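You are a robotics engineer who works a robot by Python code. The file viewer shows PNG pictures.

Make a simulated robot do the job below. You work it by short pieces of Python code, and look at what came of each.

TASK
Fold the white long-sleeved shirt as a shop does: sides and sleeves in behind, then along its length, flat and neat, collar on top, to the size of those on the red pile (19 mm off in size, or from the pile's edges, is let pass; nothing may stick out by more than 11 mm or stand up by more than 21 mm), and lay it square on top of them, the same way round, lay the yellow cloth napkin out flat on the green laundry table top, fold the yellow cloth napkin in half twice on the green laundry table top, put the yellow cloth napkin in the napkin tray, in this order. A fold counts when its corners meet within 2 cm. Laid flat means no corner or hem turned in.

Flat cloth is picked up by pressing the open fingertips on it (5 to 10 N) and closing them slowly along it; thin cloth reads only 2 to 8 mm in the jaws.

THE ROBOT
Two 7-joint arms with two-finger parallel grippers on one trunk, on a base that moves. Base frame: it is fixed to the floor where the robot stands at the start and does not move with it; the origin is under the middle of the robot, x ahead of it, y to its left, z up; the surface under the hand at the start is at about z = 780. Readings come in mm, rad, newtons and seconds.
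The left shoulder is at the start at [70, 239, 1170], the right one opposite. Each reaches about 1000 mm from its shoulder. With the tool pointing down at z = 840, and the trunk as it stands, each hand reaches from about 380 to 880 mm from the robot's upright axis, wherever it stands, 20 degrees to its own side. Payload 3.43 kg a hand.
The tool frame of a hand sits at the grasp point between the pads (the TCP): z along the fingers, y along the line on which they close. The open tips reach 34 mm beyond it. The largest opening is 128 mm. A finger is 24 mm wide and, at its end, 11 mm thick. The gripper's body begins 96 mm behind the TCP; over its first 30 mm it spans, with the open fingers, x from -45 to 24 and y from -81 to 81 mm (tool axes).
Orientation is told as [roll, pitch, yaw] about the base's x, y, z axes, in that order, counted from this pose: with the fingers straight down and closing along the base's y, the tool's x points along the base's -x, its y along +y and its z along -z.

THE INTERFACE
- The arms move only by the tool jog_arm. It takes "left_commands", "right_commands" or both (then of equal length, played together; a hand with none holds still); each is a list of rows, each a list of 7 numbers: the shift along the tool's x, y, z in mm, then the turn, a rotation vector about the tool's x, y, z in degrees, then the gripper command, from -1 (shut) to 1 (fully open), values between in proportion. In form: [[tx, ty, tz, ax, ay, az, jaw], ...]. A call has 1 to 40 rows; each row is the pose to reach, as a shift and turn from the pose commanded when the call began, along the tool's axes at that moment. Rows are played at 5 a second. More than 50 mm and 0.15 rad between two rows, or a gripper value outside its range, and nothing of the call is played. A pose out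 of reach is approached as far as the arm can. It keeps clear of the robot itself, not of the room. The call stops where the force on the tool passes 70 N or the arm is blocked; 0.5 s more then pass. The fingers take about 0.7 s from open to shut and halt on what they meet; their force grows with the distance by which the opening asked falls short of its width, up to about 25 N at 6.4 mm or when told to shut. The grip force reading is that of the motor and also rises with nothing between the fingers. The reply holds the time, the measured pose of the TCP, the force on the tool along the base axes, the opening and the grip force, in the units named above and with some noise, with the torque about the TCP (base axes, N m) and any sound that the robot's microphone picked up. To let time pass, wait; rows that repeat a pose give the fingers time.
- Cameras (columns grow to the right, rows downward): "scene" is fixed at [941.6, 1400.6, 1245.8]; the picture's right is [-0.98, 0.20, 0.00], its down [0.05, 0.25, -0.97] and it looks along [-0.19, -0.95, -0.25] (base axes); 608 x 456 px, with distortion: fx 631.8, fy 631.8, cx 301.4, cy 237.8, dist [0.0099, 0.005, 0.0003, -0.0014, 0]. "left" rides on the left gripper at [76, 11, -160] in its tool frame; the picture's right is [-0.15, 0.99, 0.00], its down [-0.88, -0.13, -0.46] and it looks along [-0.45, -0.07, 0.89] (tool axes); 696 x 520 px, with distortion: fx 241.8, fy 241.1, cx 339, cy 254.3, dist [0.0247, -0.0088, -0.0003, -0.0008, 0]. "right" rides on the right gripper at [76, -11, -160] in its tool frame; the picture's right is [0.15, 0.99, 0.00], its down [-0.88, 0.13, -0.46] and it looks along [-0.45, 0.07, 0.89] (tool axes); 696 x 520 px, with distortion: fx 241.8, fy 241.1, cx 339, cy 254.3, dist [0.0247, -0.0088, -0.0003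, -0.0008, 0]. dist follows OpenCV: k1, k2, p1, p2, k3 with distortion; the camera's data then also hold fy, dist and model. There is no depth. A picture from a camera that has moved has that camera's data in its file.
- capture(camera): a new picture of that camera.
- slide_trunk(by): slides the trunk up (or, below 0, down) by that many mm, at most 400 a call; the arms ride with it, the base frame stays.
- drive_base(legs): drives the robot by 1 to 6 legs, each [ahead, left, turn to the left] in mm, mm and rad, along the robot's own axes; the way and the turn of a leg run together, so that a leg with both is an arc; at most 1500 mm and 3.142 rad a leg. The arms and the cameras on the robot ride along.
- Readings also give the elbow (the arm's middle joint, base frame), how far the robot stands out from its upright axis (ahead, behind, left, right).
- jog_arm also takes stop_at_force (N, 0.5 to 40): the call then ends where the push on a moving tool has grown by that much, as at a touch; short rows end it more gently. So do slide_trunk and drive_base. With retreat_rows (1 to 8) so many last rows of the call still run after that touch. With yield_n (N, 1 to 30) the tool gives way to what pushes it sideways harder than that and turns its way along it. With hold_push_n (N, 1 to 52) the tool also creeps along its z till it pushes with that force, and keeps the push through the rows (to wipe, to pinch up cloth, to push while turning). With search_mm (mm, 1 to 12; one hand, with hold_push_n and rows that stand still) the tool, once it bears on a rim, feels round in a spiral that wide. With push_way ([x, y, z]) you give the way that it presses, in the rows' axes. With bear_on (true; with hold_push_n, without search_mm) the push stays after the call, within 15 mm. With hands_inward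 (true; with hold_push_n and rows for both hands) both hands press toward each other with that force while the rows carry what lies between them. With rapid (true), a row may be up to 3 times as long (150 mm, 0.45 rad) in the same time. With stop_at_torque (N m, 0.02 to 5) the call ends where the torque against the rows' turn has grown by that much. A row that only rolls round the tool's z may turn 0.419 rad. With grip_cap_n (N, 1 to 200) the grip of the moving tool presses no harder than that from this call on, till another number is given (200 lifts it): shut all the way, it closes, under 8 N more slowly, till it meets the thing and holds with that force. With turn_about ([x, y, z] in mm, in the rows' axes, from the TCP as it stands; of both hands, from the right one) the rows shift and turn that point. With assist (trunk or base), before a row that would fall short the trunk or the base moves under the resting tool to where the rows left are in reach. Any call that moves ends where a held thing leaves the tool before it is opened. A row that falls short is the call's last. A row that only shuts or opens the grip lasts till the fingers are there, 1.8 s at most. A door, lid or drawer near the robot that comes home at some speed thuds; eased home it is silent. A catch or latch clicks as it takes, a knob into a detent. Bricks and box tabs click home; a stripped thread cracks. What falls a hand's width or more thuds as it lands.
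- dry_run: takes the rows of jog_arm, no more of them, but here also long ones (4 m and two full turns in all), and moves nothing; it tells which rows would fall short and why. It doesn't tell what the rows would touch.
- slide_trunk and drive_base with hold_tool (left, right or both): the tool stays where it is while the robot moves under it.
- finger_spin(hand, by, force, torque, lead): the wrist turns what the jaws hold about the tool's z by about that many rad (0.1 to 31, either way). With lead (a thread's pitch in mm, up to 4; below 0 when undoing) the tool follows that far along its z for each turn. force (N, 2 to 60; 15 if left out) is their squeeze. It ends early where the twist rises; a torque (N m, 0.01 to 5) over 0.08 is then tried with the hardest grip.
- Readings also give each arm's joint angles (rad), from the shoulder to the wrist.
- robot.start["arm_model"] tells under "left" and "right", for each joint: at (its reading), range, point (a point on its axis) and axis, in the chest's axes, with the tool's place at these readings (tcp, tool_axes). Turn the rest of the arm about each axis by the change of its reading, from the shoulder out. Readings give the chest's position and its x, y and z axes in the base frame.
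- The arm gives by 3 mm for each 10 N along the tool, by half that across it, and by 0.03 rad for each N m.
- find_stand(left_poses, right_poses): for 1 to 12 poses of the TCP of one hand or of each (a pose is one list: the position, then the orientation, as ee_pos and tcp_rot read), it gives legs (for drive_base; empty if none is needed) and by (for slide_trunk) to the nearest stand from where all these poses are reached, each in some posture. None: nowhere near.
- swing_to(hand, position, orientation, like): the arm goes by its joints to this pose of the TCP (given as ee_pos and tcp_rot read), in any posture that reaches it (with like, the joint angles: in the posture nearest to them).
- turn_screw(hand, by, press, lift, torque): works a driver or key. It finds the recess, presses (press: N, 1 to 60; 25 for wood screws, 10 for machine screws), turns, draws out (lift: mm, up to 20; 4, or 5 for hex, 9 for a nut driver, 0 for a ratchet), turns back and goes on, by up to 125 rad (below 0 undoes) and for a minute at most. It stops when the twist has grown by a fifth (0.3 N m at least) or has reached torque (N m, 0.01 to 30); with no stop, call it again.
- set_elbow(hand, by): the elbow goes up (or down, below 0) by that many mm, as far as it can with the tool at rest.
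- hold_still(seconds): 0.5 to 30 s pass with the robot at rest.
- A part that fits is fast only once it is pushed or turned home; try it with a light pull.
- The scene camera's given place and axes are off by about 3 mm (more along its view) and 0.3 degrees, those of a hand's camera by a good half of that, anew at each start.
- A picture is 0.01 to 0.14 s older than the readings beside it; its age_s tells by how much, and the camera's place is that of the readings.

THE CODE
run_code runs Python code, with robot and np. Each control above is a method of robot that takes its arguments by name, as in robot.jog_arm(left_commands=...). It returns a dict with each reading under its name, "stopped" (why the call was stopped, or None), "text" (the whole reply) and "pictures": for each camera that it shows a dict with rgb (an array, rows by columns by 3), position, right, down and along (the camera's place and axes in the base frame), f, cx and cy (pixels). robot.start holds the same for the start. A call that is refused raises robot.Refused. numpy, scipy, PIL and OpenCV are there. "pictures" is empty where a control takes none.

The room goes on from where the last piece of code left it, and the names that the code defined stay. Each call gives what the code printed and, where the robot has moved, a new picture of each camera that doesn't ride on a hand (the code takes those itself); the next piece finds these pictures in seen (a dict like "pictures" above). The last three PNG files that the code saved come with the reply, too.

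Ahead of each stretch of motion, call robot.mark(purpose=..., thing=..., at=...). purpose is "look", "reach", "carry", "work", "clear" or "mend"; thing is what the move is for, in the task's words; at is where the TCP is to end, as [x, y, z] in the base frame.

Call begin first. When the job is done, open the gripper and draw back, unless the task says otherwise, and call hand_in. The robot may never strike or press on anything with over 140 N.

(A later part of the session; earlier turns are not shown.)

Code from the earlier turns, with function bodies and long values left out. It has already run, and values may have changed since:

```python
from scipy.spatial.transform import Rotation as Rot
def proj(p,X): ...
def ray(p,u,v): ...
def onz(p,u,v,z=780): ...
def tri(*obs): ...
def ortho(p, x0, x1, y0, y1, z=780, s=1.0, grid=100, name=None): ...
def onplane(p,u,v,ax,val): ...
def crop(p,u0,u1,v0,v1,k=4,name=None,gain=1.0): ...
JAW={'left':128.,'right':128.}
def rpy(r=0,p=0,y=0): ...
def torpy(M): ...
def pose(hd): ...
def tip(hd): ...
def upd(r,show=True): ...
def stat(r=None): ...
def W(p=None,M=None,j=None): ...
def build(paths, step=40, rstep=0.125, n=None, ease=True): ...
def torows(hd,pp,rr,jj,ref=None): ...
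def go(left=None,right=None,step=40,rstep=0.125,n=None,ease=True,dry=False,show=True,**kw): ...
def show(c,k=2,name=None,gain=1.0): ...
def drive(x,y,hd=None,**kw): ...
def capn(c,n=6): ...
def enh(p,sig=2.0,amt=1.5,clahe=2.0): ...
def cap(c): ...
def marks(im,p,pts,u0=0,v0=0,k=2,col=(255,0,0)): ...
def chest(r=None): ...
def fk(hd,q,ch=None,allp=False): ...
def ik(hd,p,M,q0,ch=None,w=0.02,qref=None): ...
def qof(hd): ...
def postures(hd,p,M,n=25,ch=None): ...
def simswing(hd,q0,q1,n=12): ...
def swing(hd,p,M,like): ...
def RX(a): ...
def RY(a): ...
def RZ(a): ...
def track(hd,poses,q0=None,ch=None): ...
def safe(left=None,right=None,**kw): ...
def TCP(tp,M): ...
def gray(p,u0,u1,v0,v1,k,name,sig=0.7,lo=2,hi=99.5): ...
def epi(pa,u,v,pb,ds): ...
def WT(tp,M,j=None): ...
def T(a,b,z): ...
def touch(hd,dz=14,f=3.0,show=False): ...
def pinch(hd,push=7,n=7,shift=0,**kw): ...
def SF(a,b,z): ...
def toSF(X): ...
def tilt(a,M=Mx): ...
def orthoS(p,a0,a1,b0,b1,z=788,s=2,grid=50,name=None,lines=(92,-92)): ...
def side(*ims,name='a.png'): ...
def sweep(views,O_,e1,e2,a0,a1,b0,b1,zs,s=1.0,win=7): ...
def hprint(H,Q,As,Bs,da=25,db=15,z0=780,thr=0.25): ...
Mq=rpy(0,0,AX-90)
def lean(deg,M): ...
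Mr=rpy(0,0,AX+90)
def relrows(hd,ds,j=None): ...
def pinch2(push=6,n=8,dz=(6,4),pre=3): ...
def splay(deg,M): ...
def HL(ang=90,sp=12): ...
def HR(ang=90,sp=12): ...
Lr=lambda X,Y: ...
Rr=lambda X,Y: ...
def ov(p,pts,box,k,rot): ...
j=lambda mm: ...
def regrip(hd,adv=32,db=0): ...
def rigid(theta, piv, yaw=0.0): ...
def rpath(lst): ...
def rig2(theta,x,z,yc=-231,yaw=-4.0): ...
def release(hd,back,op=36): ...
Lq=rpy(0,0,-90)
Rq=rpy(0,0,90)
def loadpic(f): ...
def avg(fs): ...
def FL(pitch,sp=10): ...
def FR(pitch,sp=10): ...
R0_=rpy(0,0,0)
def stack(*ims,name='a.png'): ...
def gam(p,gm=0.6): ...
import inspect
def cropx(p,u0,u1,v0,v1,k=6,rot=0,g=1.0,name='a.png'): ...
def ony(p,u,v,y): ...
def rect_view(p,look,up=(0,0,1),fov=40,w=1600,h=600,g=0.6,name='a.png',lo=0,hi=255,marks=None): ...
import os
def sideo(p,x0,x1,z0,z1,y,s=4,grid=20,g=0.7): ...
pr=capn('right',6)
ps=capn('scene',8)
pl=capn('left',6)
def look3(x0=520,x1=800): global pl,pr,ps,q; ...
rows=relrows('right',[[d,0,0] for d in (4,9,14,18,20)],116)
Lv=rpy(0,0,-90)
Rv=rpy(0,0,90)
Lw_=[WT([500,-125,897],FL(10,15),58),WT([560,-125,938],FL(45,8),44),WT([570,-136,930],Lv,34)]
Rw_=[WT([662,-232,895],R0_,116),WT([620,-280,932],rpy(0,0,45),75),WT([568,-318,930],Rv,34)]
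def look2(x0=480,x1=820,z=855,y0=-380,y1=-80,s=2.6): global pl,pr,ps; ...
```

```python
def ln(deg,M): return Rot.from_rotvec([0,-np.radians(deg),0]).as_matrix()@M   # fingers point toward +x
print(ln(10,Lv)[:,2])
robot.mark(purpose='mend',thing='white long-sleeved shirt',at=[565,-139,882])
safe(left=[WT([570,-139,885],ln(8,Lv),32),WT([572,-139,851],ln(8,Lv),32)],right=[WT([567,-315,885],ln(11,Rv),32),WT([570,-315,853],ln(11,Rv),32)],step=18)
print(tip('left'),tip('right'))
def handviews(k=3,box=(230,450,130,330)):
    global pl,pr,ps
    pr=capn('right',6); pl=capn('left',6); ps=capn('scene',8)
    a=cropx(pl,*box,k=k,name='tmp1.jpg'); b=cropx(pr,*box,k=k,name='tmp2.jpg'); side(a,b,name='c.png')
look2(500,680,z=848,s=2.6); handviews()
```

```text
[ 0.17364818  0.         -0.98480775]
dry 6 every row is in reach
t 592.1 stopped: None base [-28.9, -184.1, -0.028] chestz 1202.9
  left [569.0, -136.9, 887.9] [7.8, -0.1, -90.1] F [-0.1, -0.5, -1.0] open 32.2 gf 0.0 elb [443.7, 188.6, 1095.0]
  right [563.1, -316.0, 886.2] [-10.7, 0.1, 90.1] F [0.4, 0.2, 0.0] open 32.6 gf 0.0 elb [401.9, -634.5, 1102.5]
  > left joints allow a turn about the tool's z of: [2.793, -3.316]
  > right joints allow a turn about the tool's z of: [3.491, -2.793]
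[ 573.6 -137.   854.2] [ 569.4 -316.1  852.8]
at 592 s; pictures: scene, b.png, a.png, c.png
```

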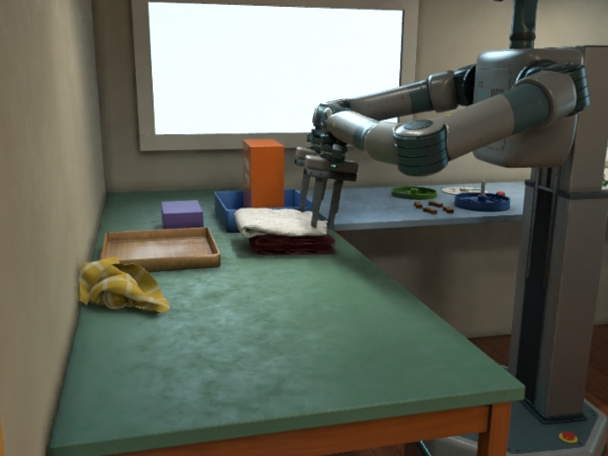

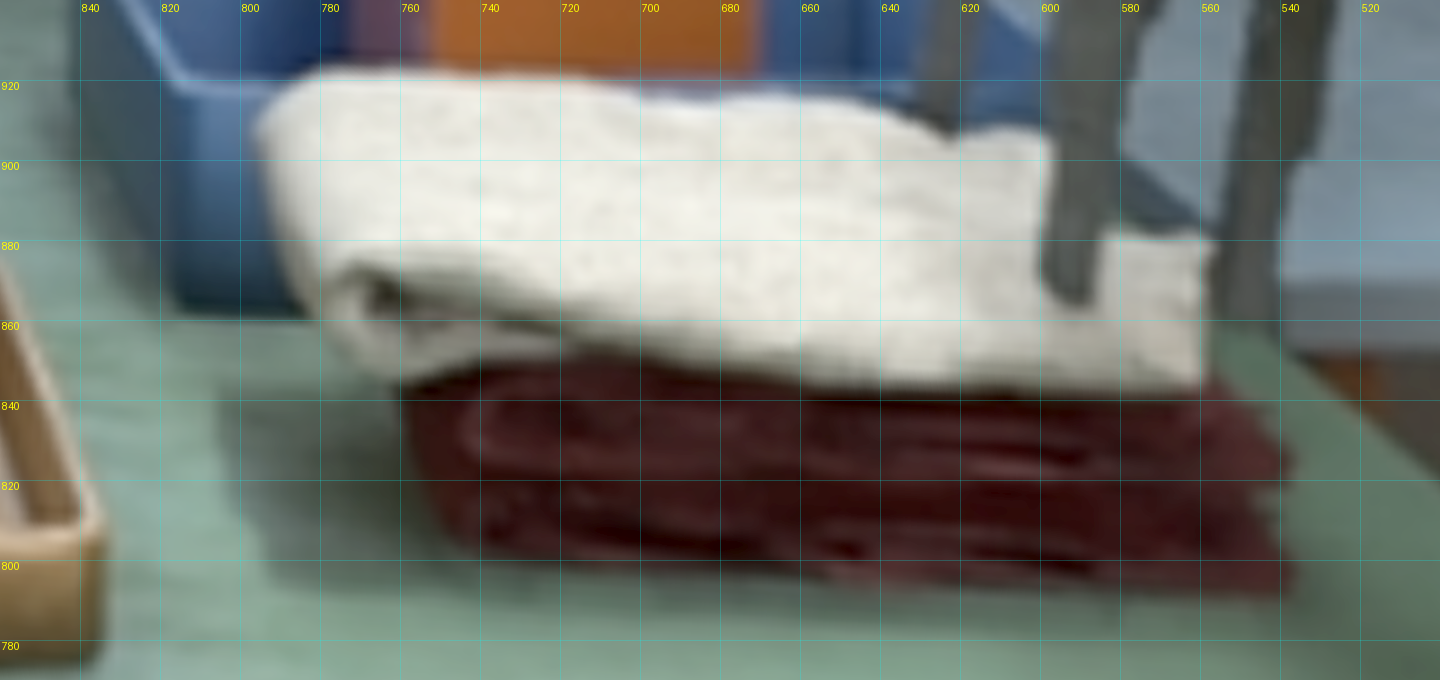

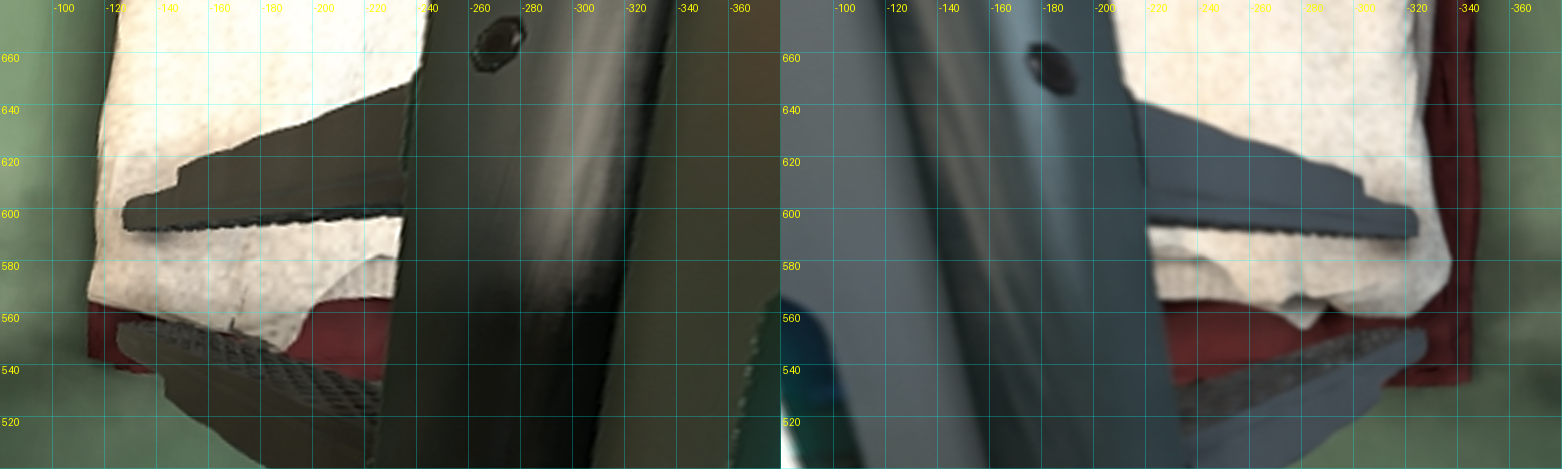

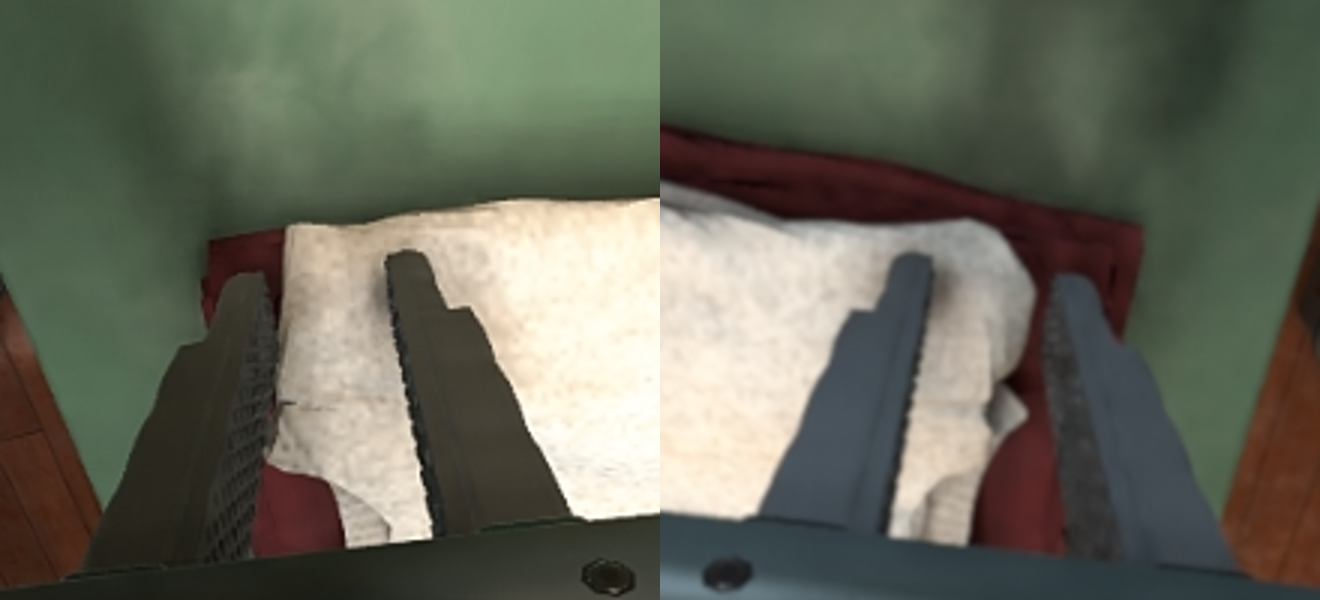

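```python
def pinchB(spec,push=6,n=8,pre=4):
    cm={}
    for hd,(ty,dz,sh) in spec.items():
        j0=JAW[hd]; rows=[[0,ty,dz*0.5,0,0,0,j0/64-1]]+[[0,ty,dz,0,0,0,j0/64-1]]*pre+[[0,ty+sh*i/n,dz,0,0,0,j0*(1-i/n)/64-1] for i in range(1,n+1)]
        rows.append(rows[-1]); cm[hd+'_commands']=rows; JAW[hd]=0.
    return upd(robot.jog_arm(**cm,hold_push_n=push))
r=pinchB({'left':(-3,10,0),'right':(0,8,0)},push=6)
print(tip('left'),tip('right'))
look2(500,680,z=848,s=2.6); handviews()
```

```text
t 600.4 stopped: None base [-28.9, -184.1, -0.028] chestz 1203.8
  left [567.9, -137.1, 872.2] [8.1, -0.3, -89.9] F [2.5, -0.3, 6.6] open 3.9 gf 25.1 elb [438.8, 190.5, 1085.2]
  right [568.6, -315.4, 872.0] [-11.5, 0.1, 90.2] F [3.0, 0.4, 6.3] open 6.6 gf 12.6 elb [401.1, -629.5, 1096.3]
  > left joints allow a turn about the tool's z of: [2.793, -3.316]
  > right joints allow a turn about the tool's z of: [3.491, -2.793]
[ 572.7 -137.3  838.5] [ 575.4 -315.4  838.7]
at 600 s; pictures: scene, b.png, a.png, c.png
```

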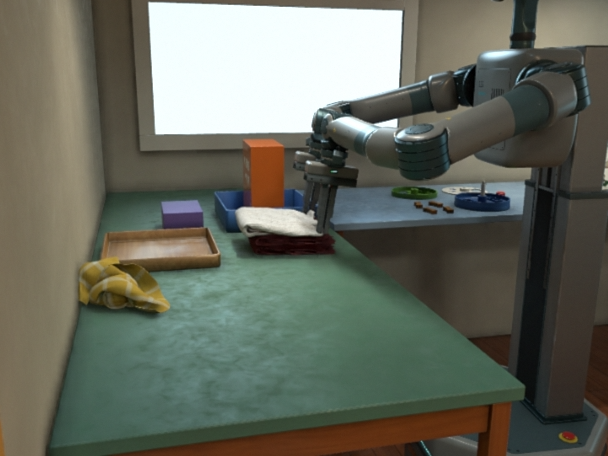

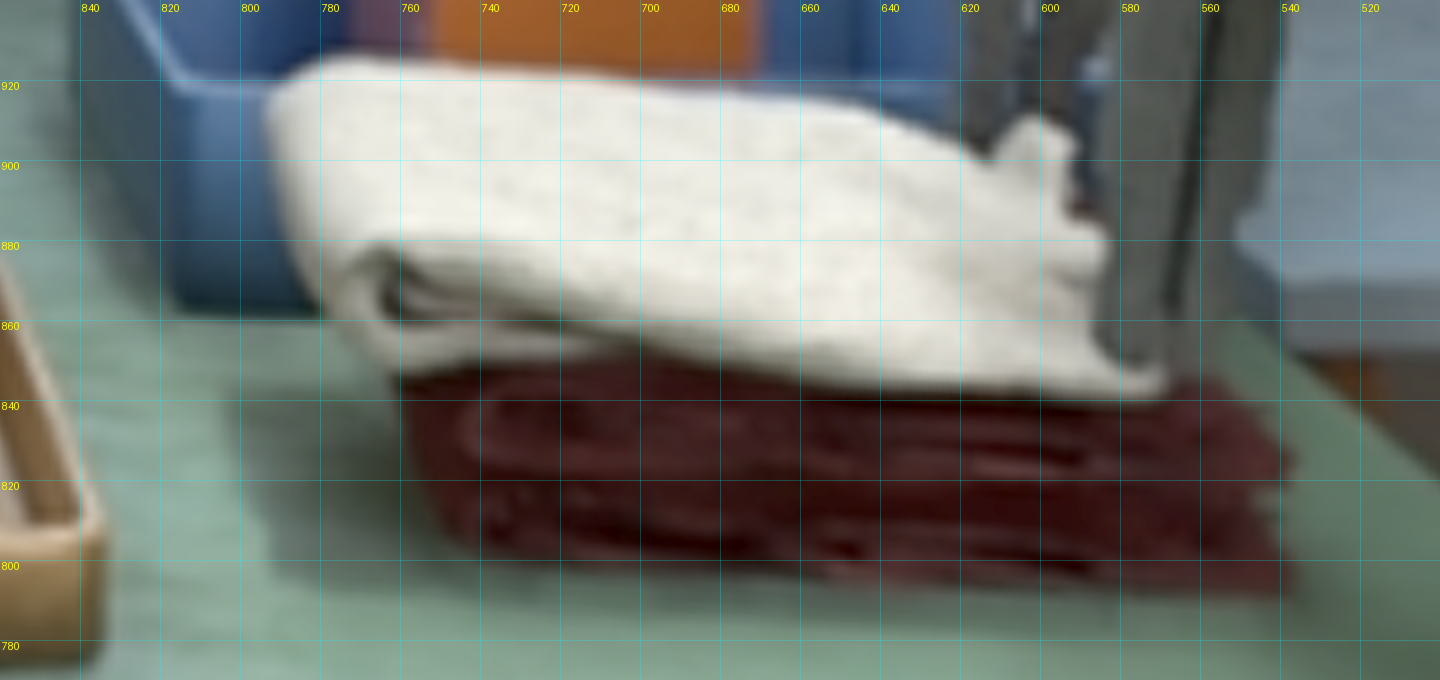

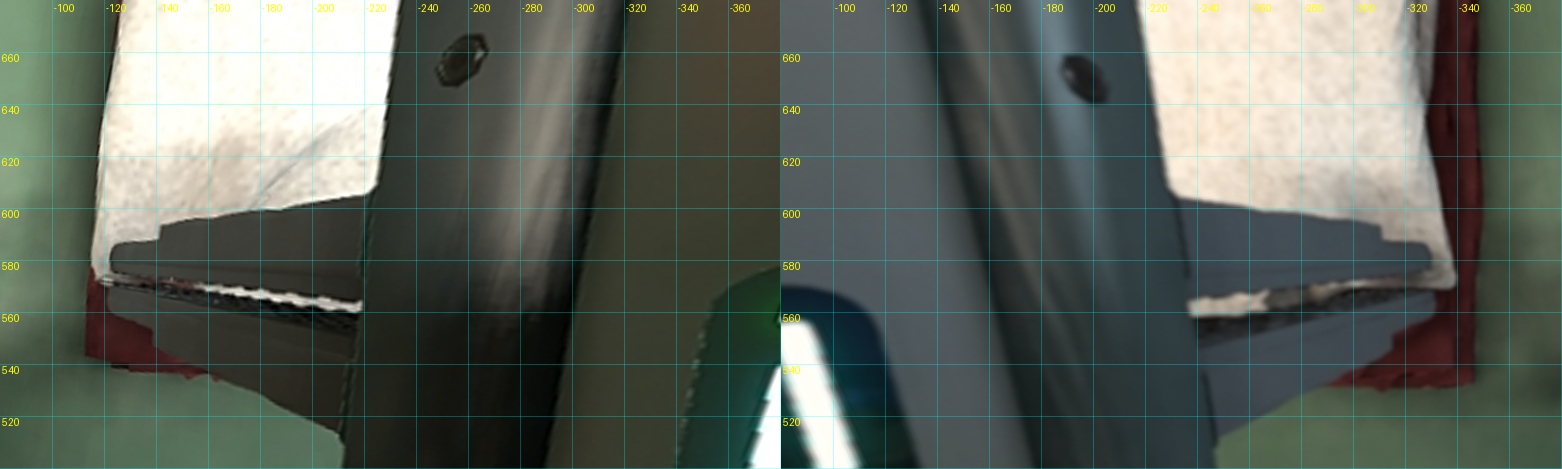

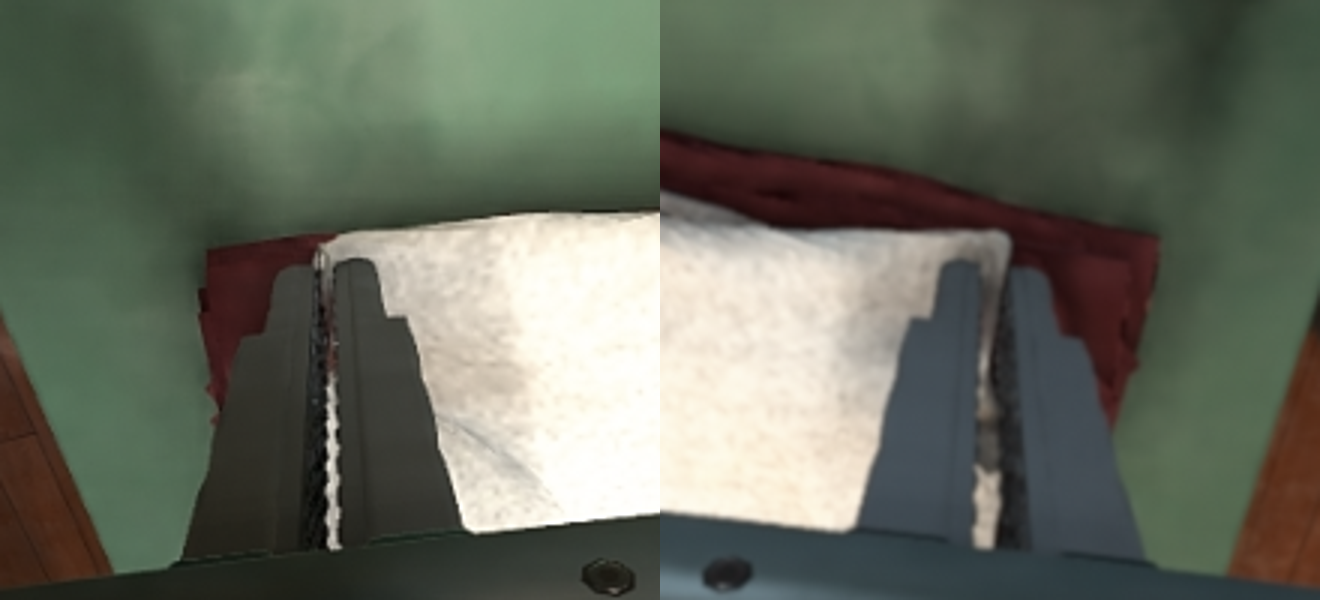

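```python
robot.mark(purpose='mend',thing='white long-sleeved shirt',at=[590,-141,935])
go(left=[WT([573,-138,848],ln(8,Lv),0),WT([577,-140,870],ln(8,Lv),0),WT([592,-142,900],ln(6,Lv),0)],right=[WT([575,-315,848],ln(11,Rv),0),WT([579,-315,870],ln(9,Rv),0),WT([592,-316,900],ln(6,Rv),0)],step=12)
look2(500,780,z=848,s=2.6); handviews(k=2,box=(150,550,60,340))
```

```text
t 602.3 stopped: None base [-28.9, -184.1, -0.028] chestz 1204.1
  left [587.3, -142.4, 930.8] [6.0, 0.3, -90.4] F [0.7, -0.8, 0.0] open 3.9 gf 24.6 elb [454.5, 176.3, 1122.9]
  right [588.1, -315.8, 932.2] [-5.5, 0.0, 89.7] F [0.9, -0.3, 0.3] open 4.3 gf 24.3 elb [412.0, -620.6, 1130.2]
  > left joints allow a turn about the tool's z of: [2.793, -3.316]
  > right joints allow a turn about the tool's z of: [3.491, -2.618]
at 602 s; pictures: scene, b.png, a.png, c.png
```

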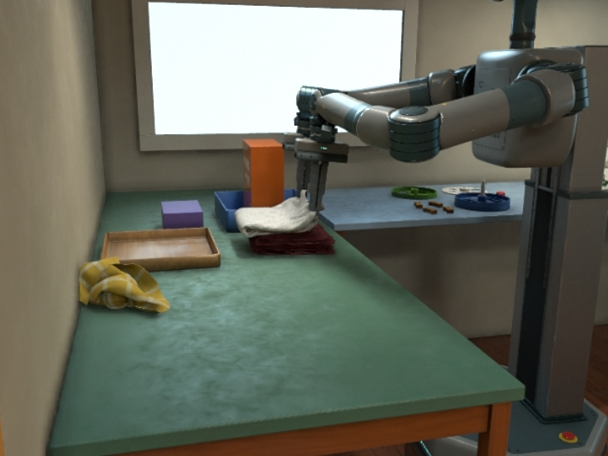

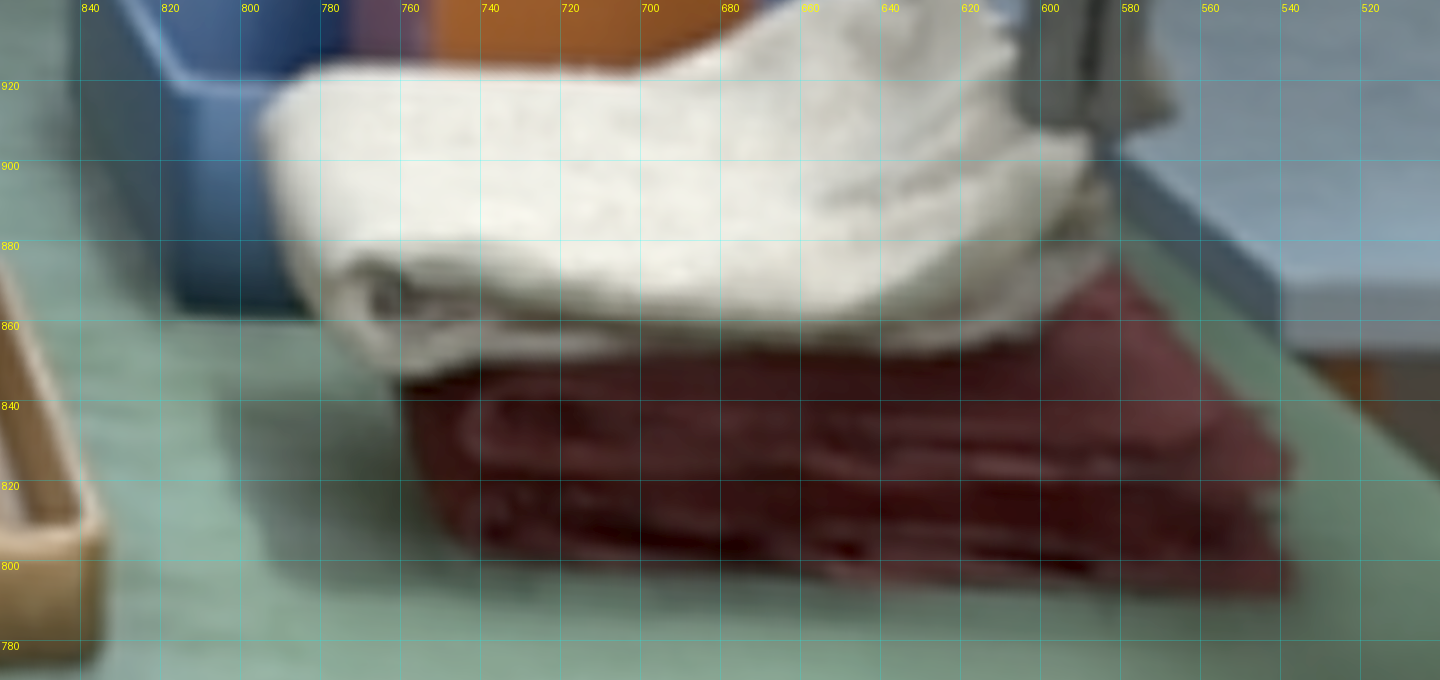

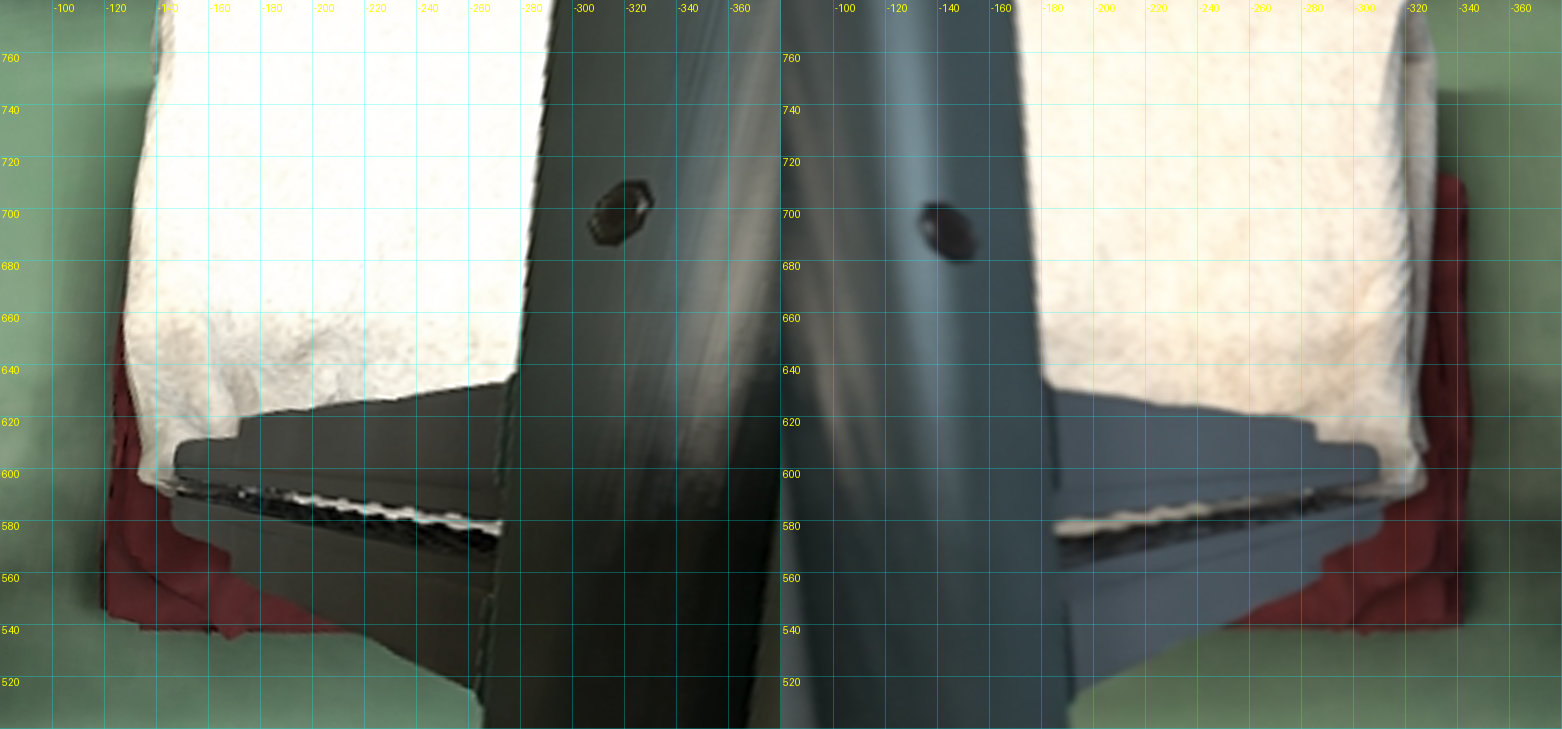

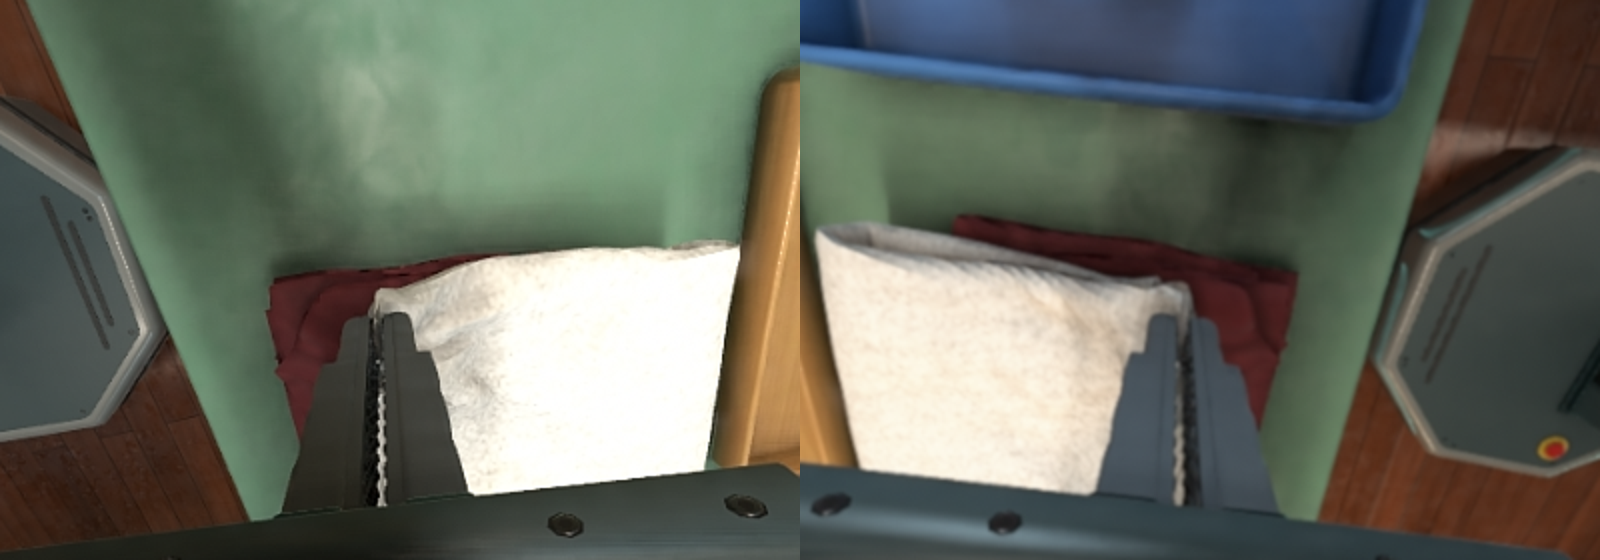

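```python
robot.mark(purpose='mend',thing='white long-sleeved shirt',at=[780,-143,1082])
pts=[(640,963,3),(700,1016,0),(750,1044,0),(785,1046,0)]
safe(left=[WT([x,-143,z],ln(a,Lv),0) for x,z,a in pts],right=[WT([x,-316,z],ln(a,Rv),0) for x,z,a in pts],step=18)
pr=capn('right',6); ps=capn('scene',8); pl=capn('left',6)
sideo(ps,500,880,770,1100,-133,s=3).save('b.png')
side(ortho(pl,500,830,-380,-80,z=842,s=2.6,grid=20),ortho(pr,500,830,-380,-80,z=842,s=2.6,grid=20),name='a.png')
```

```text
dry 16 every row is in reach
t 606.9 stopped: None base [-28.9, -184.1, -0.028] chestz 1202.7
  left [790.1, -145.6, 1081.9] [-0.2, 0.1, -89.9] F [0.1, -0.3, 0.1] open 3.9 gf 24.8 elb [459.8, -50.9, 1268.6]
  right [781.4, -317.0, 1079.8] [-0.2, -0.1, 90.1] F [0.4, 0.1, 0.1] open 4.3 gf 24.8 elb [467.2, -439.2, 1252.5]
  > left joints allow a turn about the tool's z of: [1.745, -4.189]
  > right joints allow a turn about the tool's z of: [4.189, -1.745]
at 607 s; pictures: scene, b.png, a.png
```

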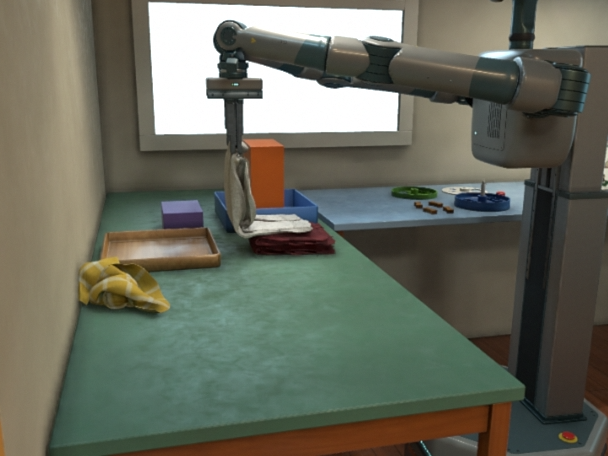

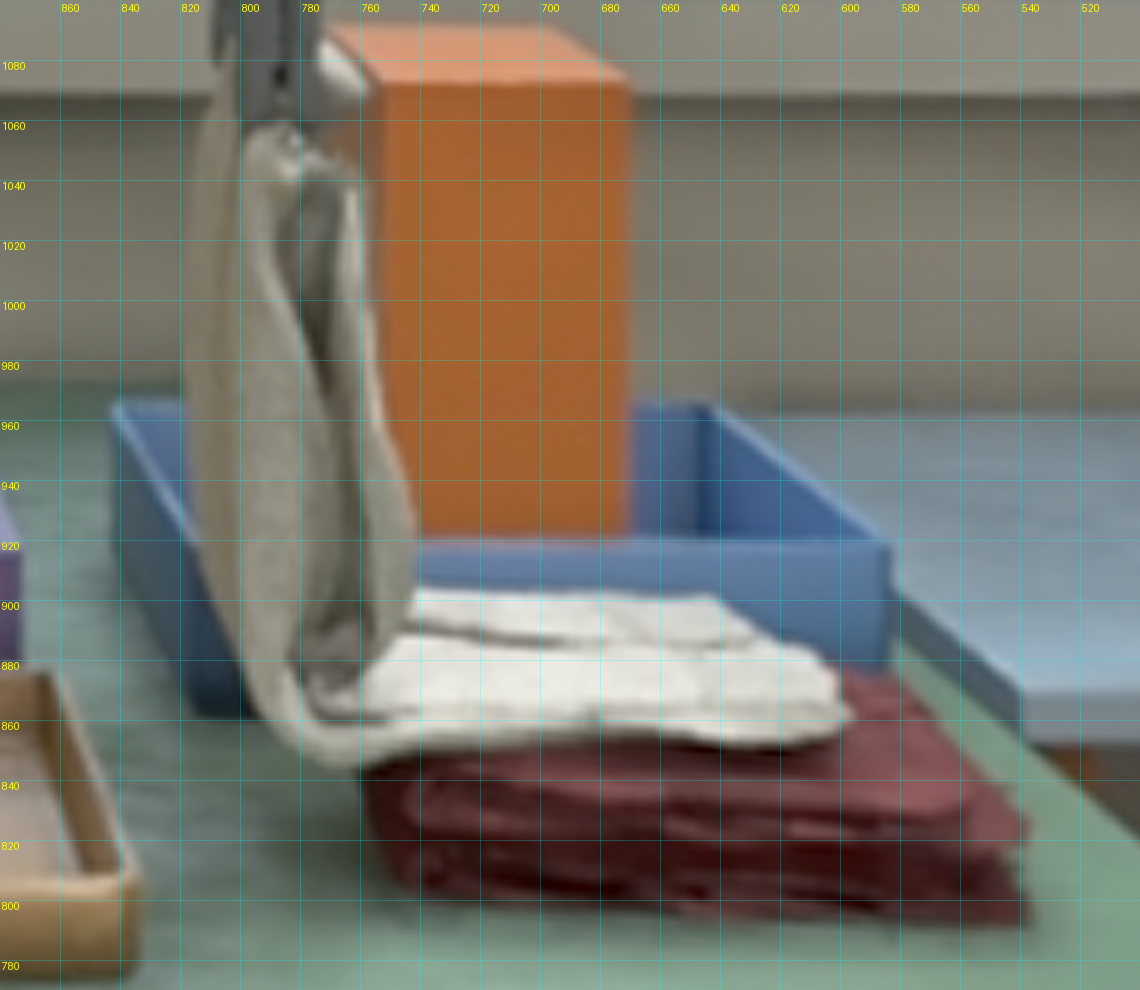

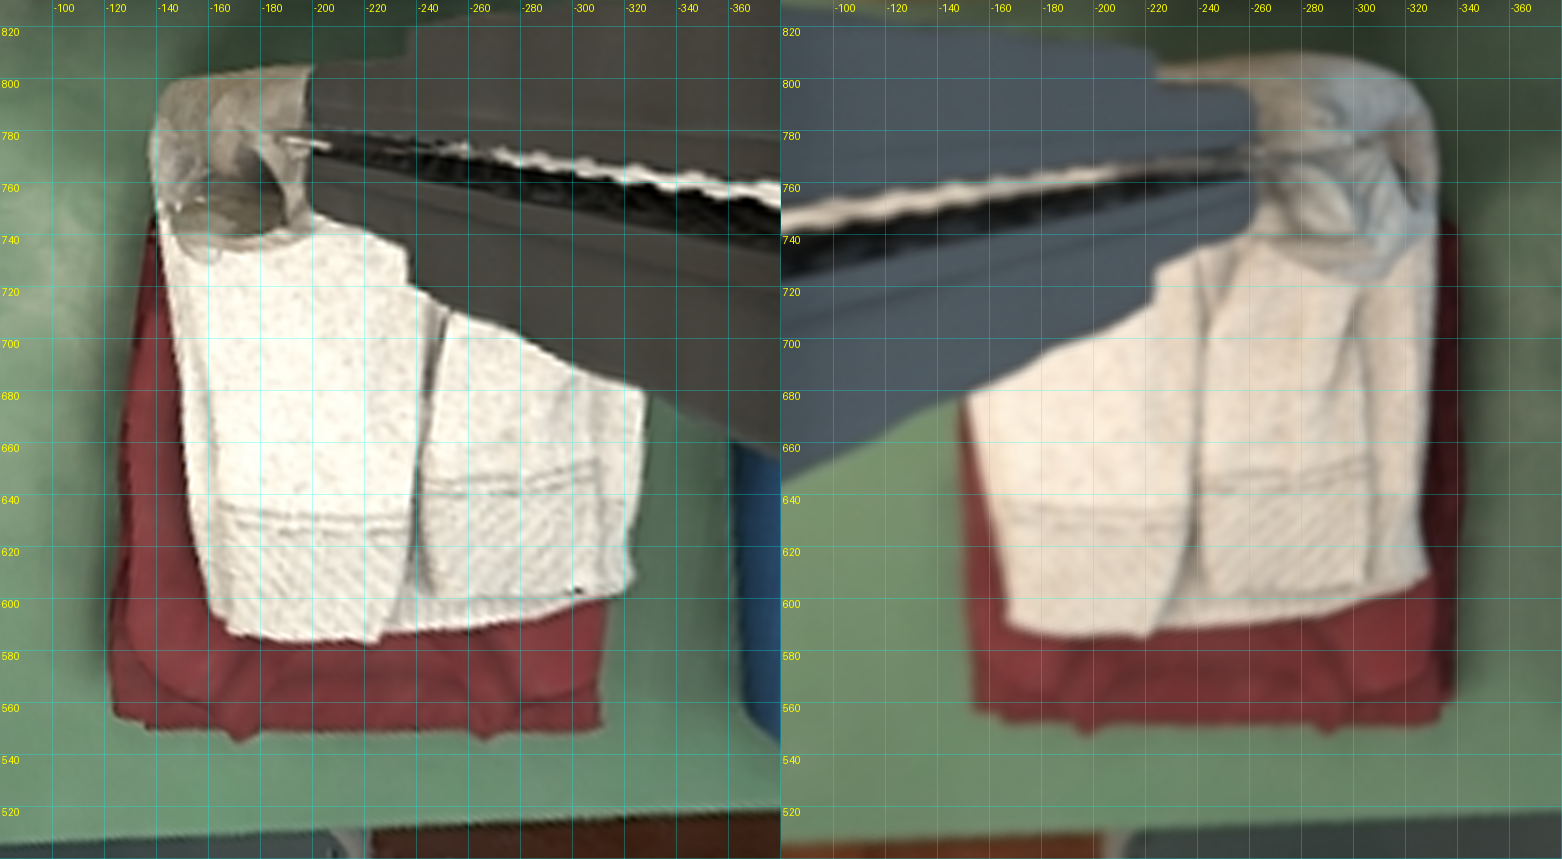

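```python
robot.mark(purpose='mend',thing='white long-sleeved shirt',at=[608,-151,882])
pts=[(796,1010,0,0),(795,976,0,0),(768,962,8,2),(715,942,24,5),(668,904,40,7),(643,874,48,8)]
Lp=[WT([x-1,-143-d,z],ln(a,Lv),0) for x,z,a,d in pts]; Rp=[WT([x+3,-315-d,z],ln(a,Rv),0) for x,z,a,d in pts]
safe(left=Lp,right=Rp,step=16)
print(tip('left'),tip('right'))
look2(520,820,z=850,s=2.6)
```

```text
dry 20 right hand would fall short: row 3, 4 (row 3: the arm is stretched; short by 9.0 mm and 0.0 rad; another posture of the arm reaches the last pose; with assist the robot looks for a place from which the rows are in reach)
Traceback (most recent call last):
  File "code181", line 4, in <module>
    safe(left=Lp,right=Rp,step=16)
    ~~~~^^^^^^^^^^^^^^^^^^^^^^^^^^
  File "code28", line 5, in safe
    if 'every row is in reach' not in r['text']: raise RuntimeError('not in reach')
                                                 ^^^^^^^^^^^^^^^^^^^^^^^^^^^^^^^^^^
RuntimeError: not in reach
at 607 s; pictures: scene
```

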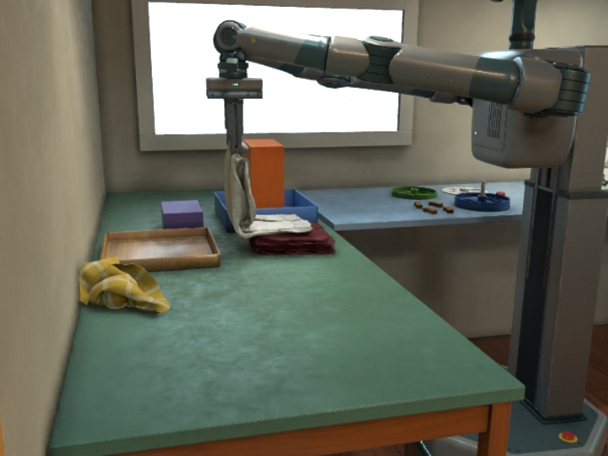

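```python
pts=[(790,1010,5,0),(792,976,10,0),(768,962,15,2),(715,942,27,5),(668,904,40,7),(643,874,48,8)]
Lp=[WT([x-1,-143-d,z],ln(a,Lv),0) for x,z,a,d in pts]; Rp=[WT([x+2,-315-d,z],ln(a,Rv),0) for x,z,a,d in pts]
safe(left=Lp,right=Rp,step=16)
print(tip('left'),tip('right'))
look2(520,820,z=850,s=2.6)
```

```text
dry 19 every row is in reach
t 612.1 stopped: None base [-28.9, -184.1, -0.028] chestz 1202.7
  left [610.5, -146.9, 893.6] [48.1, -0.2, -90.0] F [0.6, -0.5, -0.6] open 3.5 gf 24.6 elb [439.1, 190.7, 1093.4]
  right [621.7, -320.4, 895.1] [-47.6, -0.1, 89.8] F [1.2, 0.3, 0.1] open 4.4 gf 25.0 elb [379.5, -650.8, 1080.5]
  > left joints allow a turn about the tool's z of: [4.014, -4.014]
  > right joints allow a turn about the tool's z of: [4.189, -3.84]
[ 635.8 -147.   870.9] [ 646.8 -320.4  872.2]
at 612 s; pictures: scene, b.png, a.png
```

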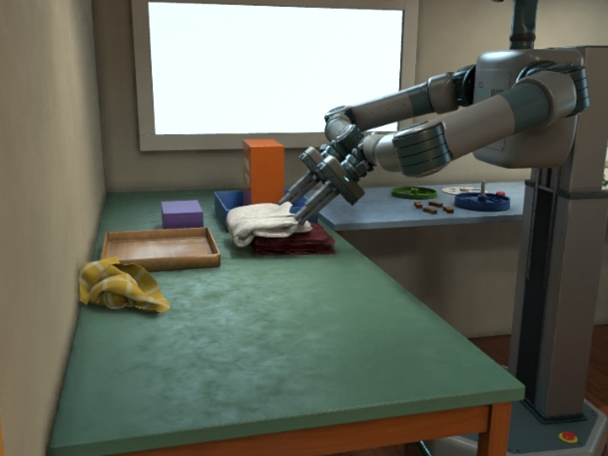

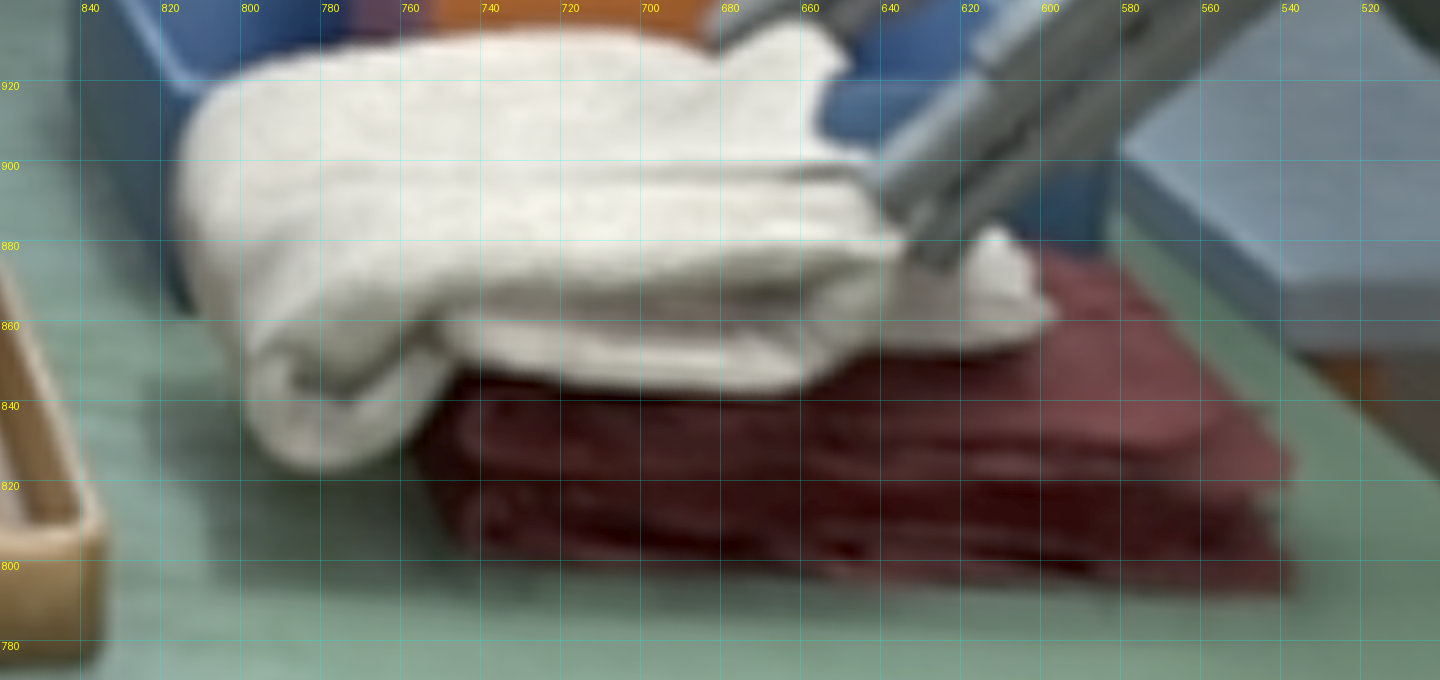

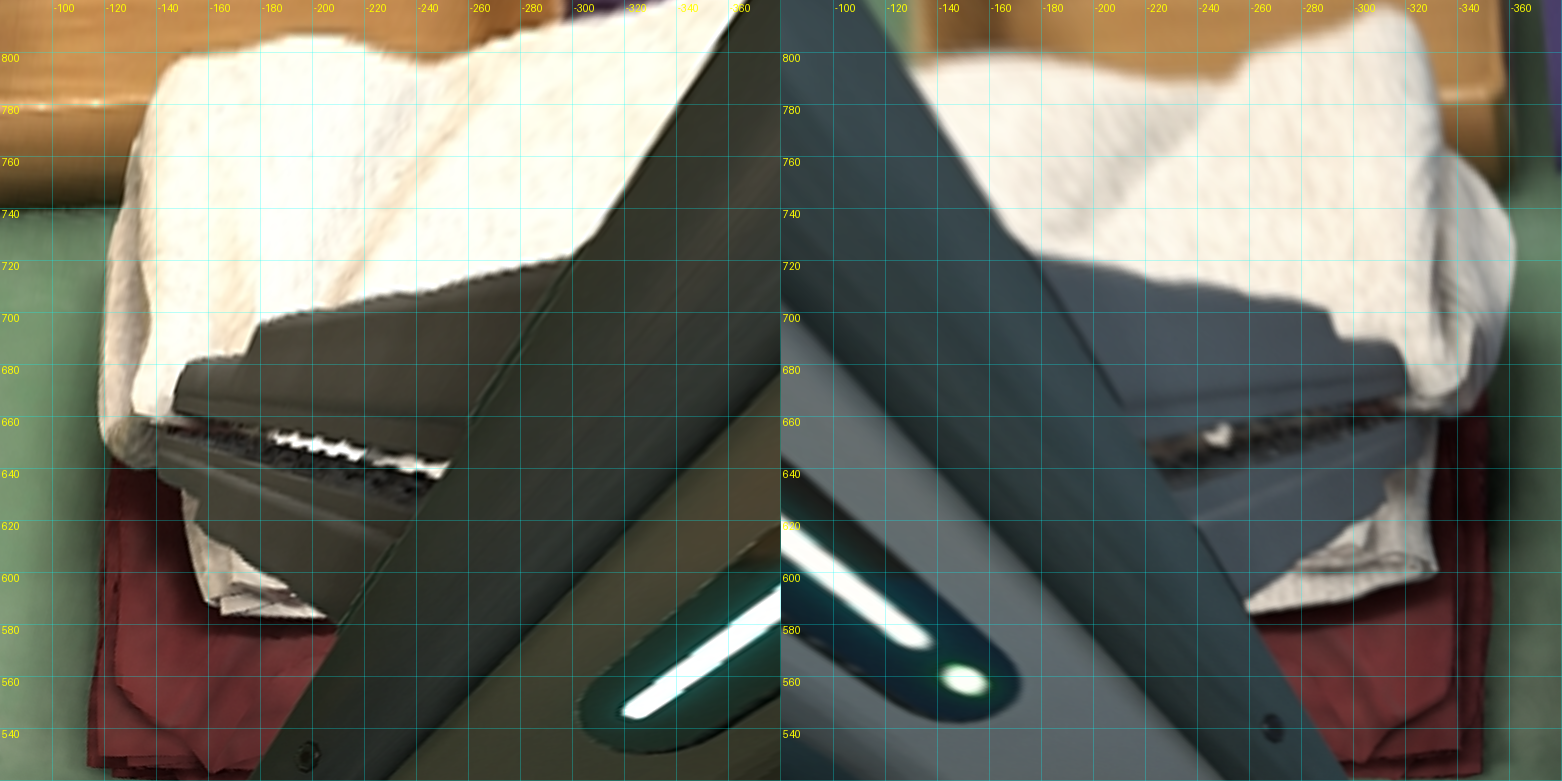

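```python
pr=capn('right',10); pl=capn('left',10)
cropx(pl,250,480,170,340,k=6,g=1.3,name='a.png'); cropx(pr,200,430,150,320,k=6,g=1.1,name='b.png')
old=sorted([f for f in os.listdir('pics') if f.endswith('.png')],key=lambda f:int(f.split('_')[0]))
print(old[-70:])
```

```text
['1604_scene.png', '1605_scene.png', '1606_scene.png', '1607_scene.png', '1608_scene.png', '1609_scene.png', '1610_scene.png', '1613_right.png', '1614_right.png', '1615_right.png', '1616_right.png', '1617_right.png', '1618_right.png', '1619_scene.png', '1620_scene.png', '1621_scene.png', '1622_scene.png', '1623_scene.png', '1624_scene.png', '1625_scene.png', '1626_scene.png', '1627_left.png', '1628_left.png', '1629_left.png', '1630_left.png', '1631_left.png', '1632_left.png', '1633_scene.png', '1635_scene.png', '1638_right.png', '1639_right.png', '1640_right.png', '1641_right.png', '1642_right.png', '1643_right.png', '1644_scene.png', '1645_scene.png', '1646_scene.png', '1647_scene.png', '1648_scene.png', '1649_scene.png', '1650_scene.png', '1651_scene.png', '1652_left.png', '1653_left.png', '1654_left.png', '1655_left.png', '1656_left.png', '1657_left.png', '1658_scene.png', '1659_right.png', '1660_right.png', '1661_right.png', '1662_right.png', '1663_right.png', '1664_right.png', '1665_right.png', '1666_right.png', '1667_right.png', '1668_right.png', '1669_left.png', '1670_left.png', '1671_left.png', '1672_left.png', '1673_left.png', '1674_left.png', '1675_left.png', '1676_left.png', '1677_left.png', '1678_left.png']
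at 612 s; pictures: a.png, b.png
```

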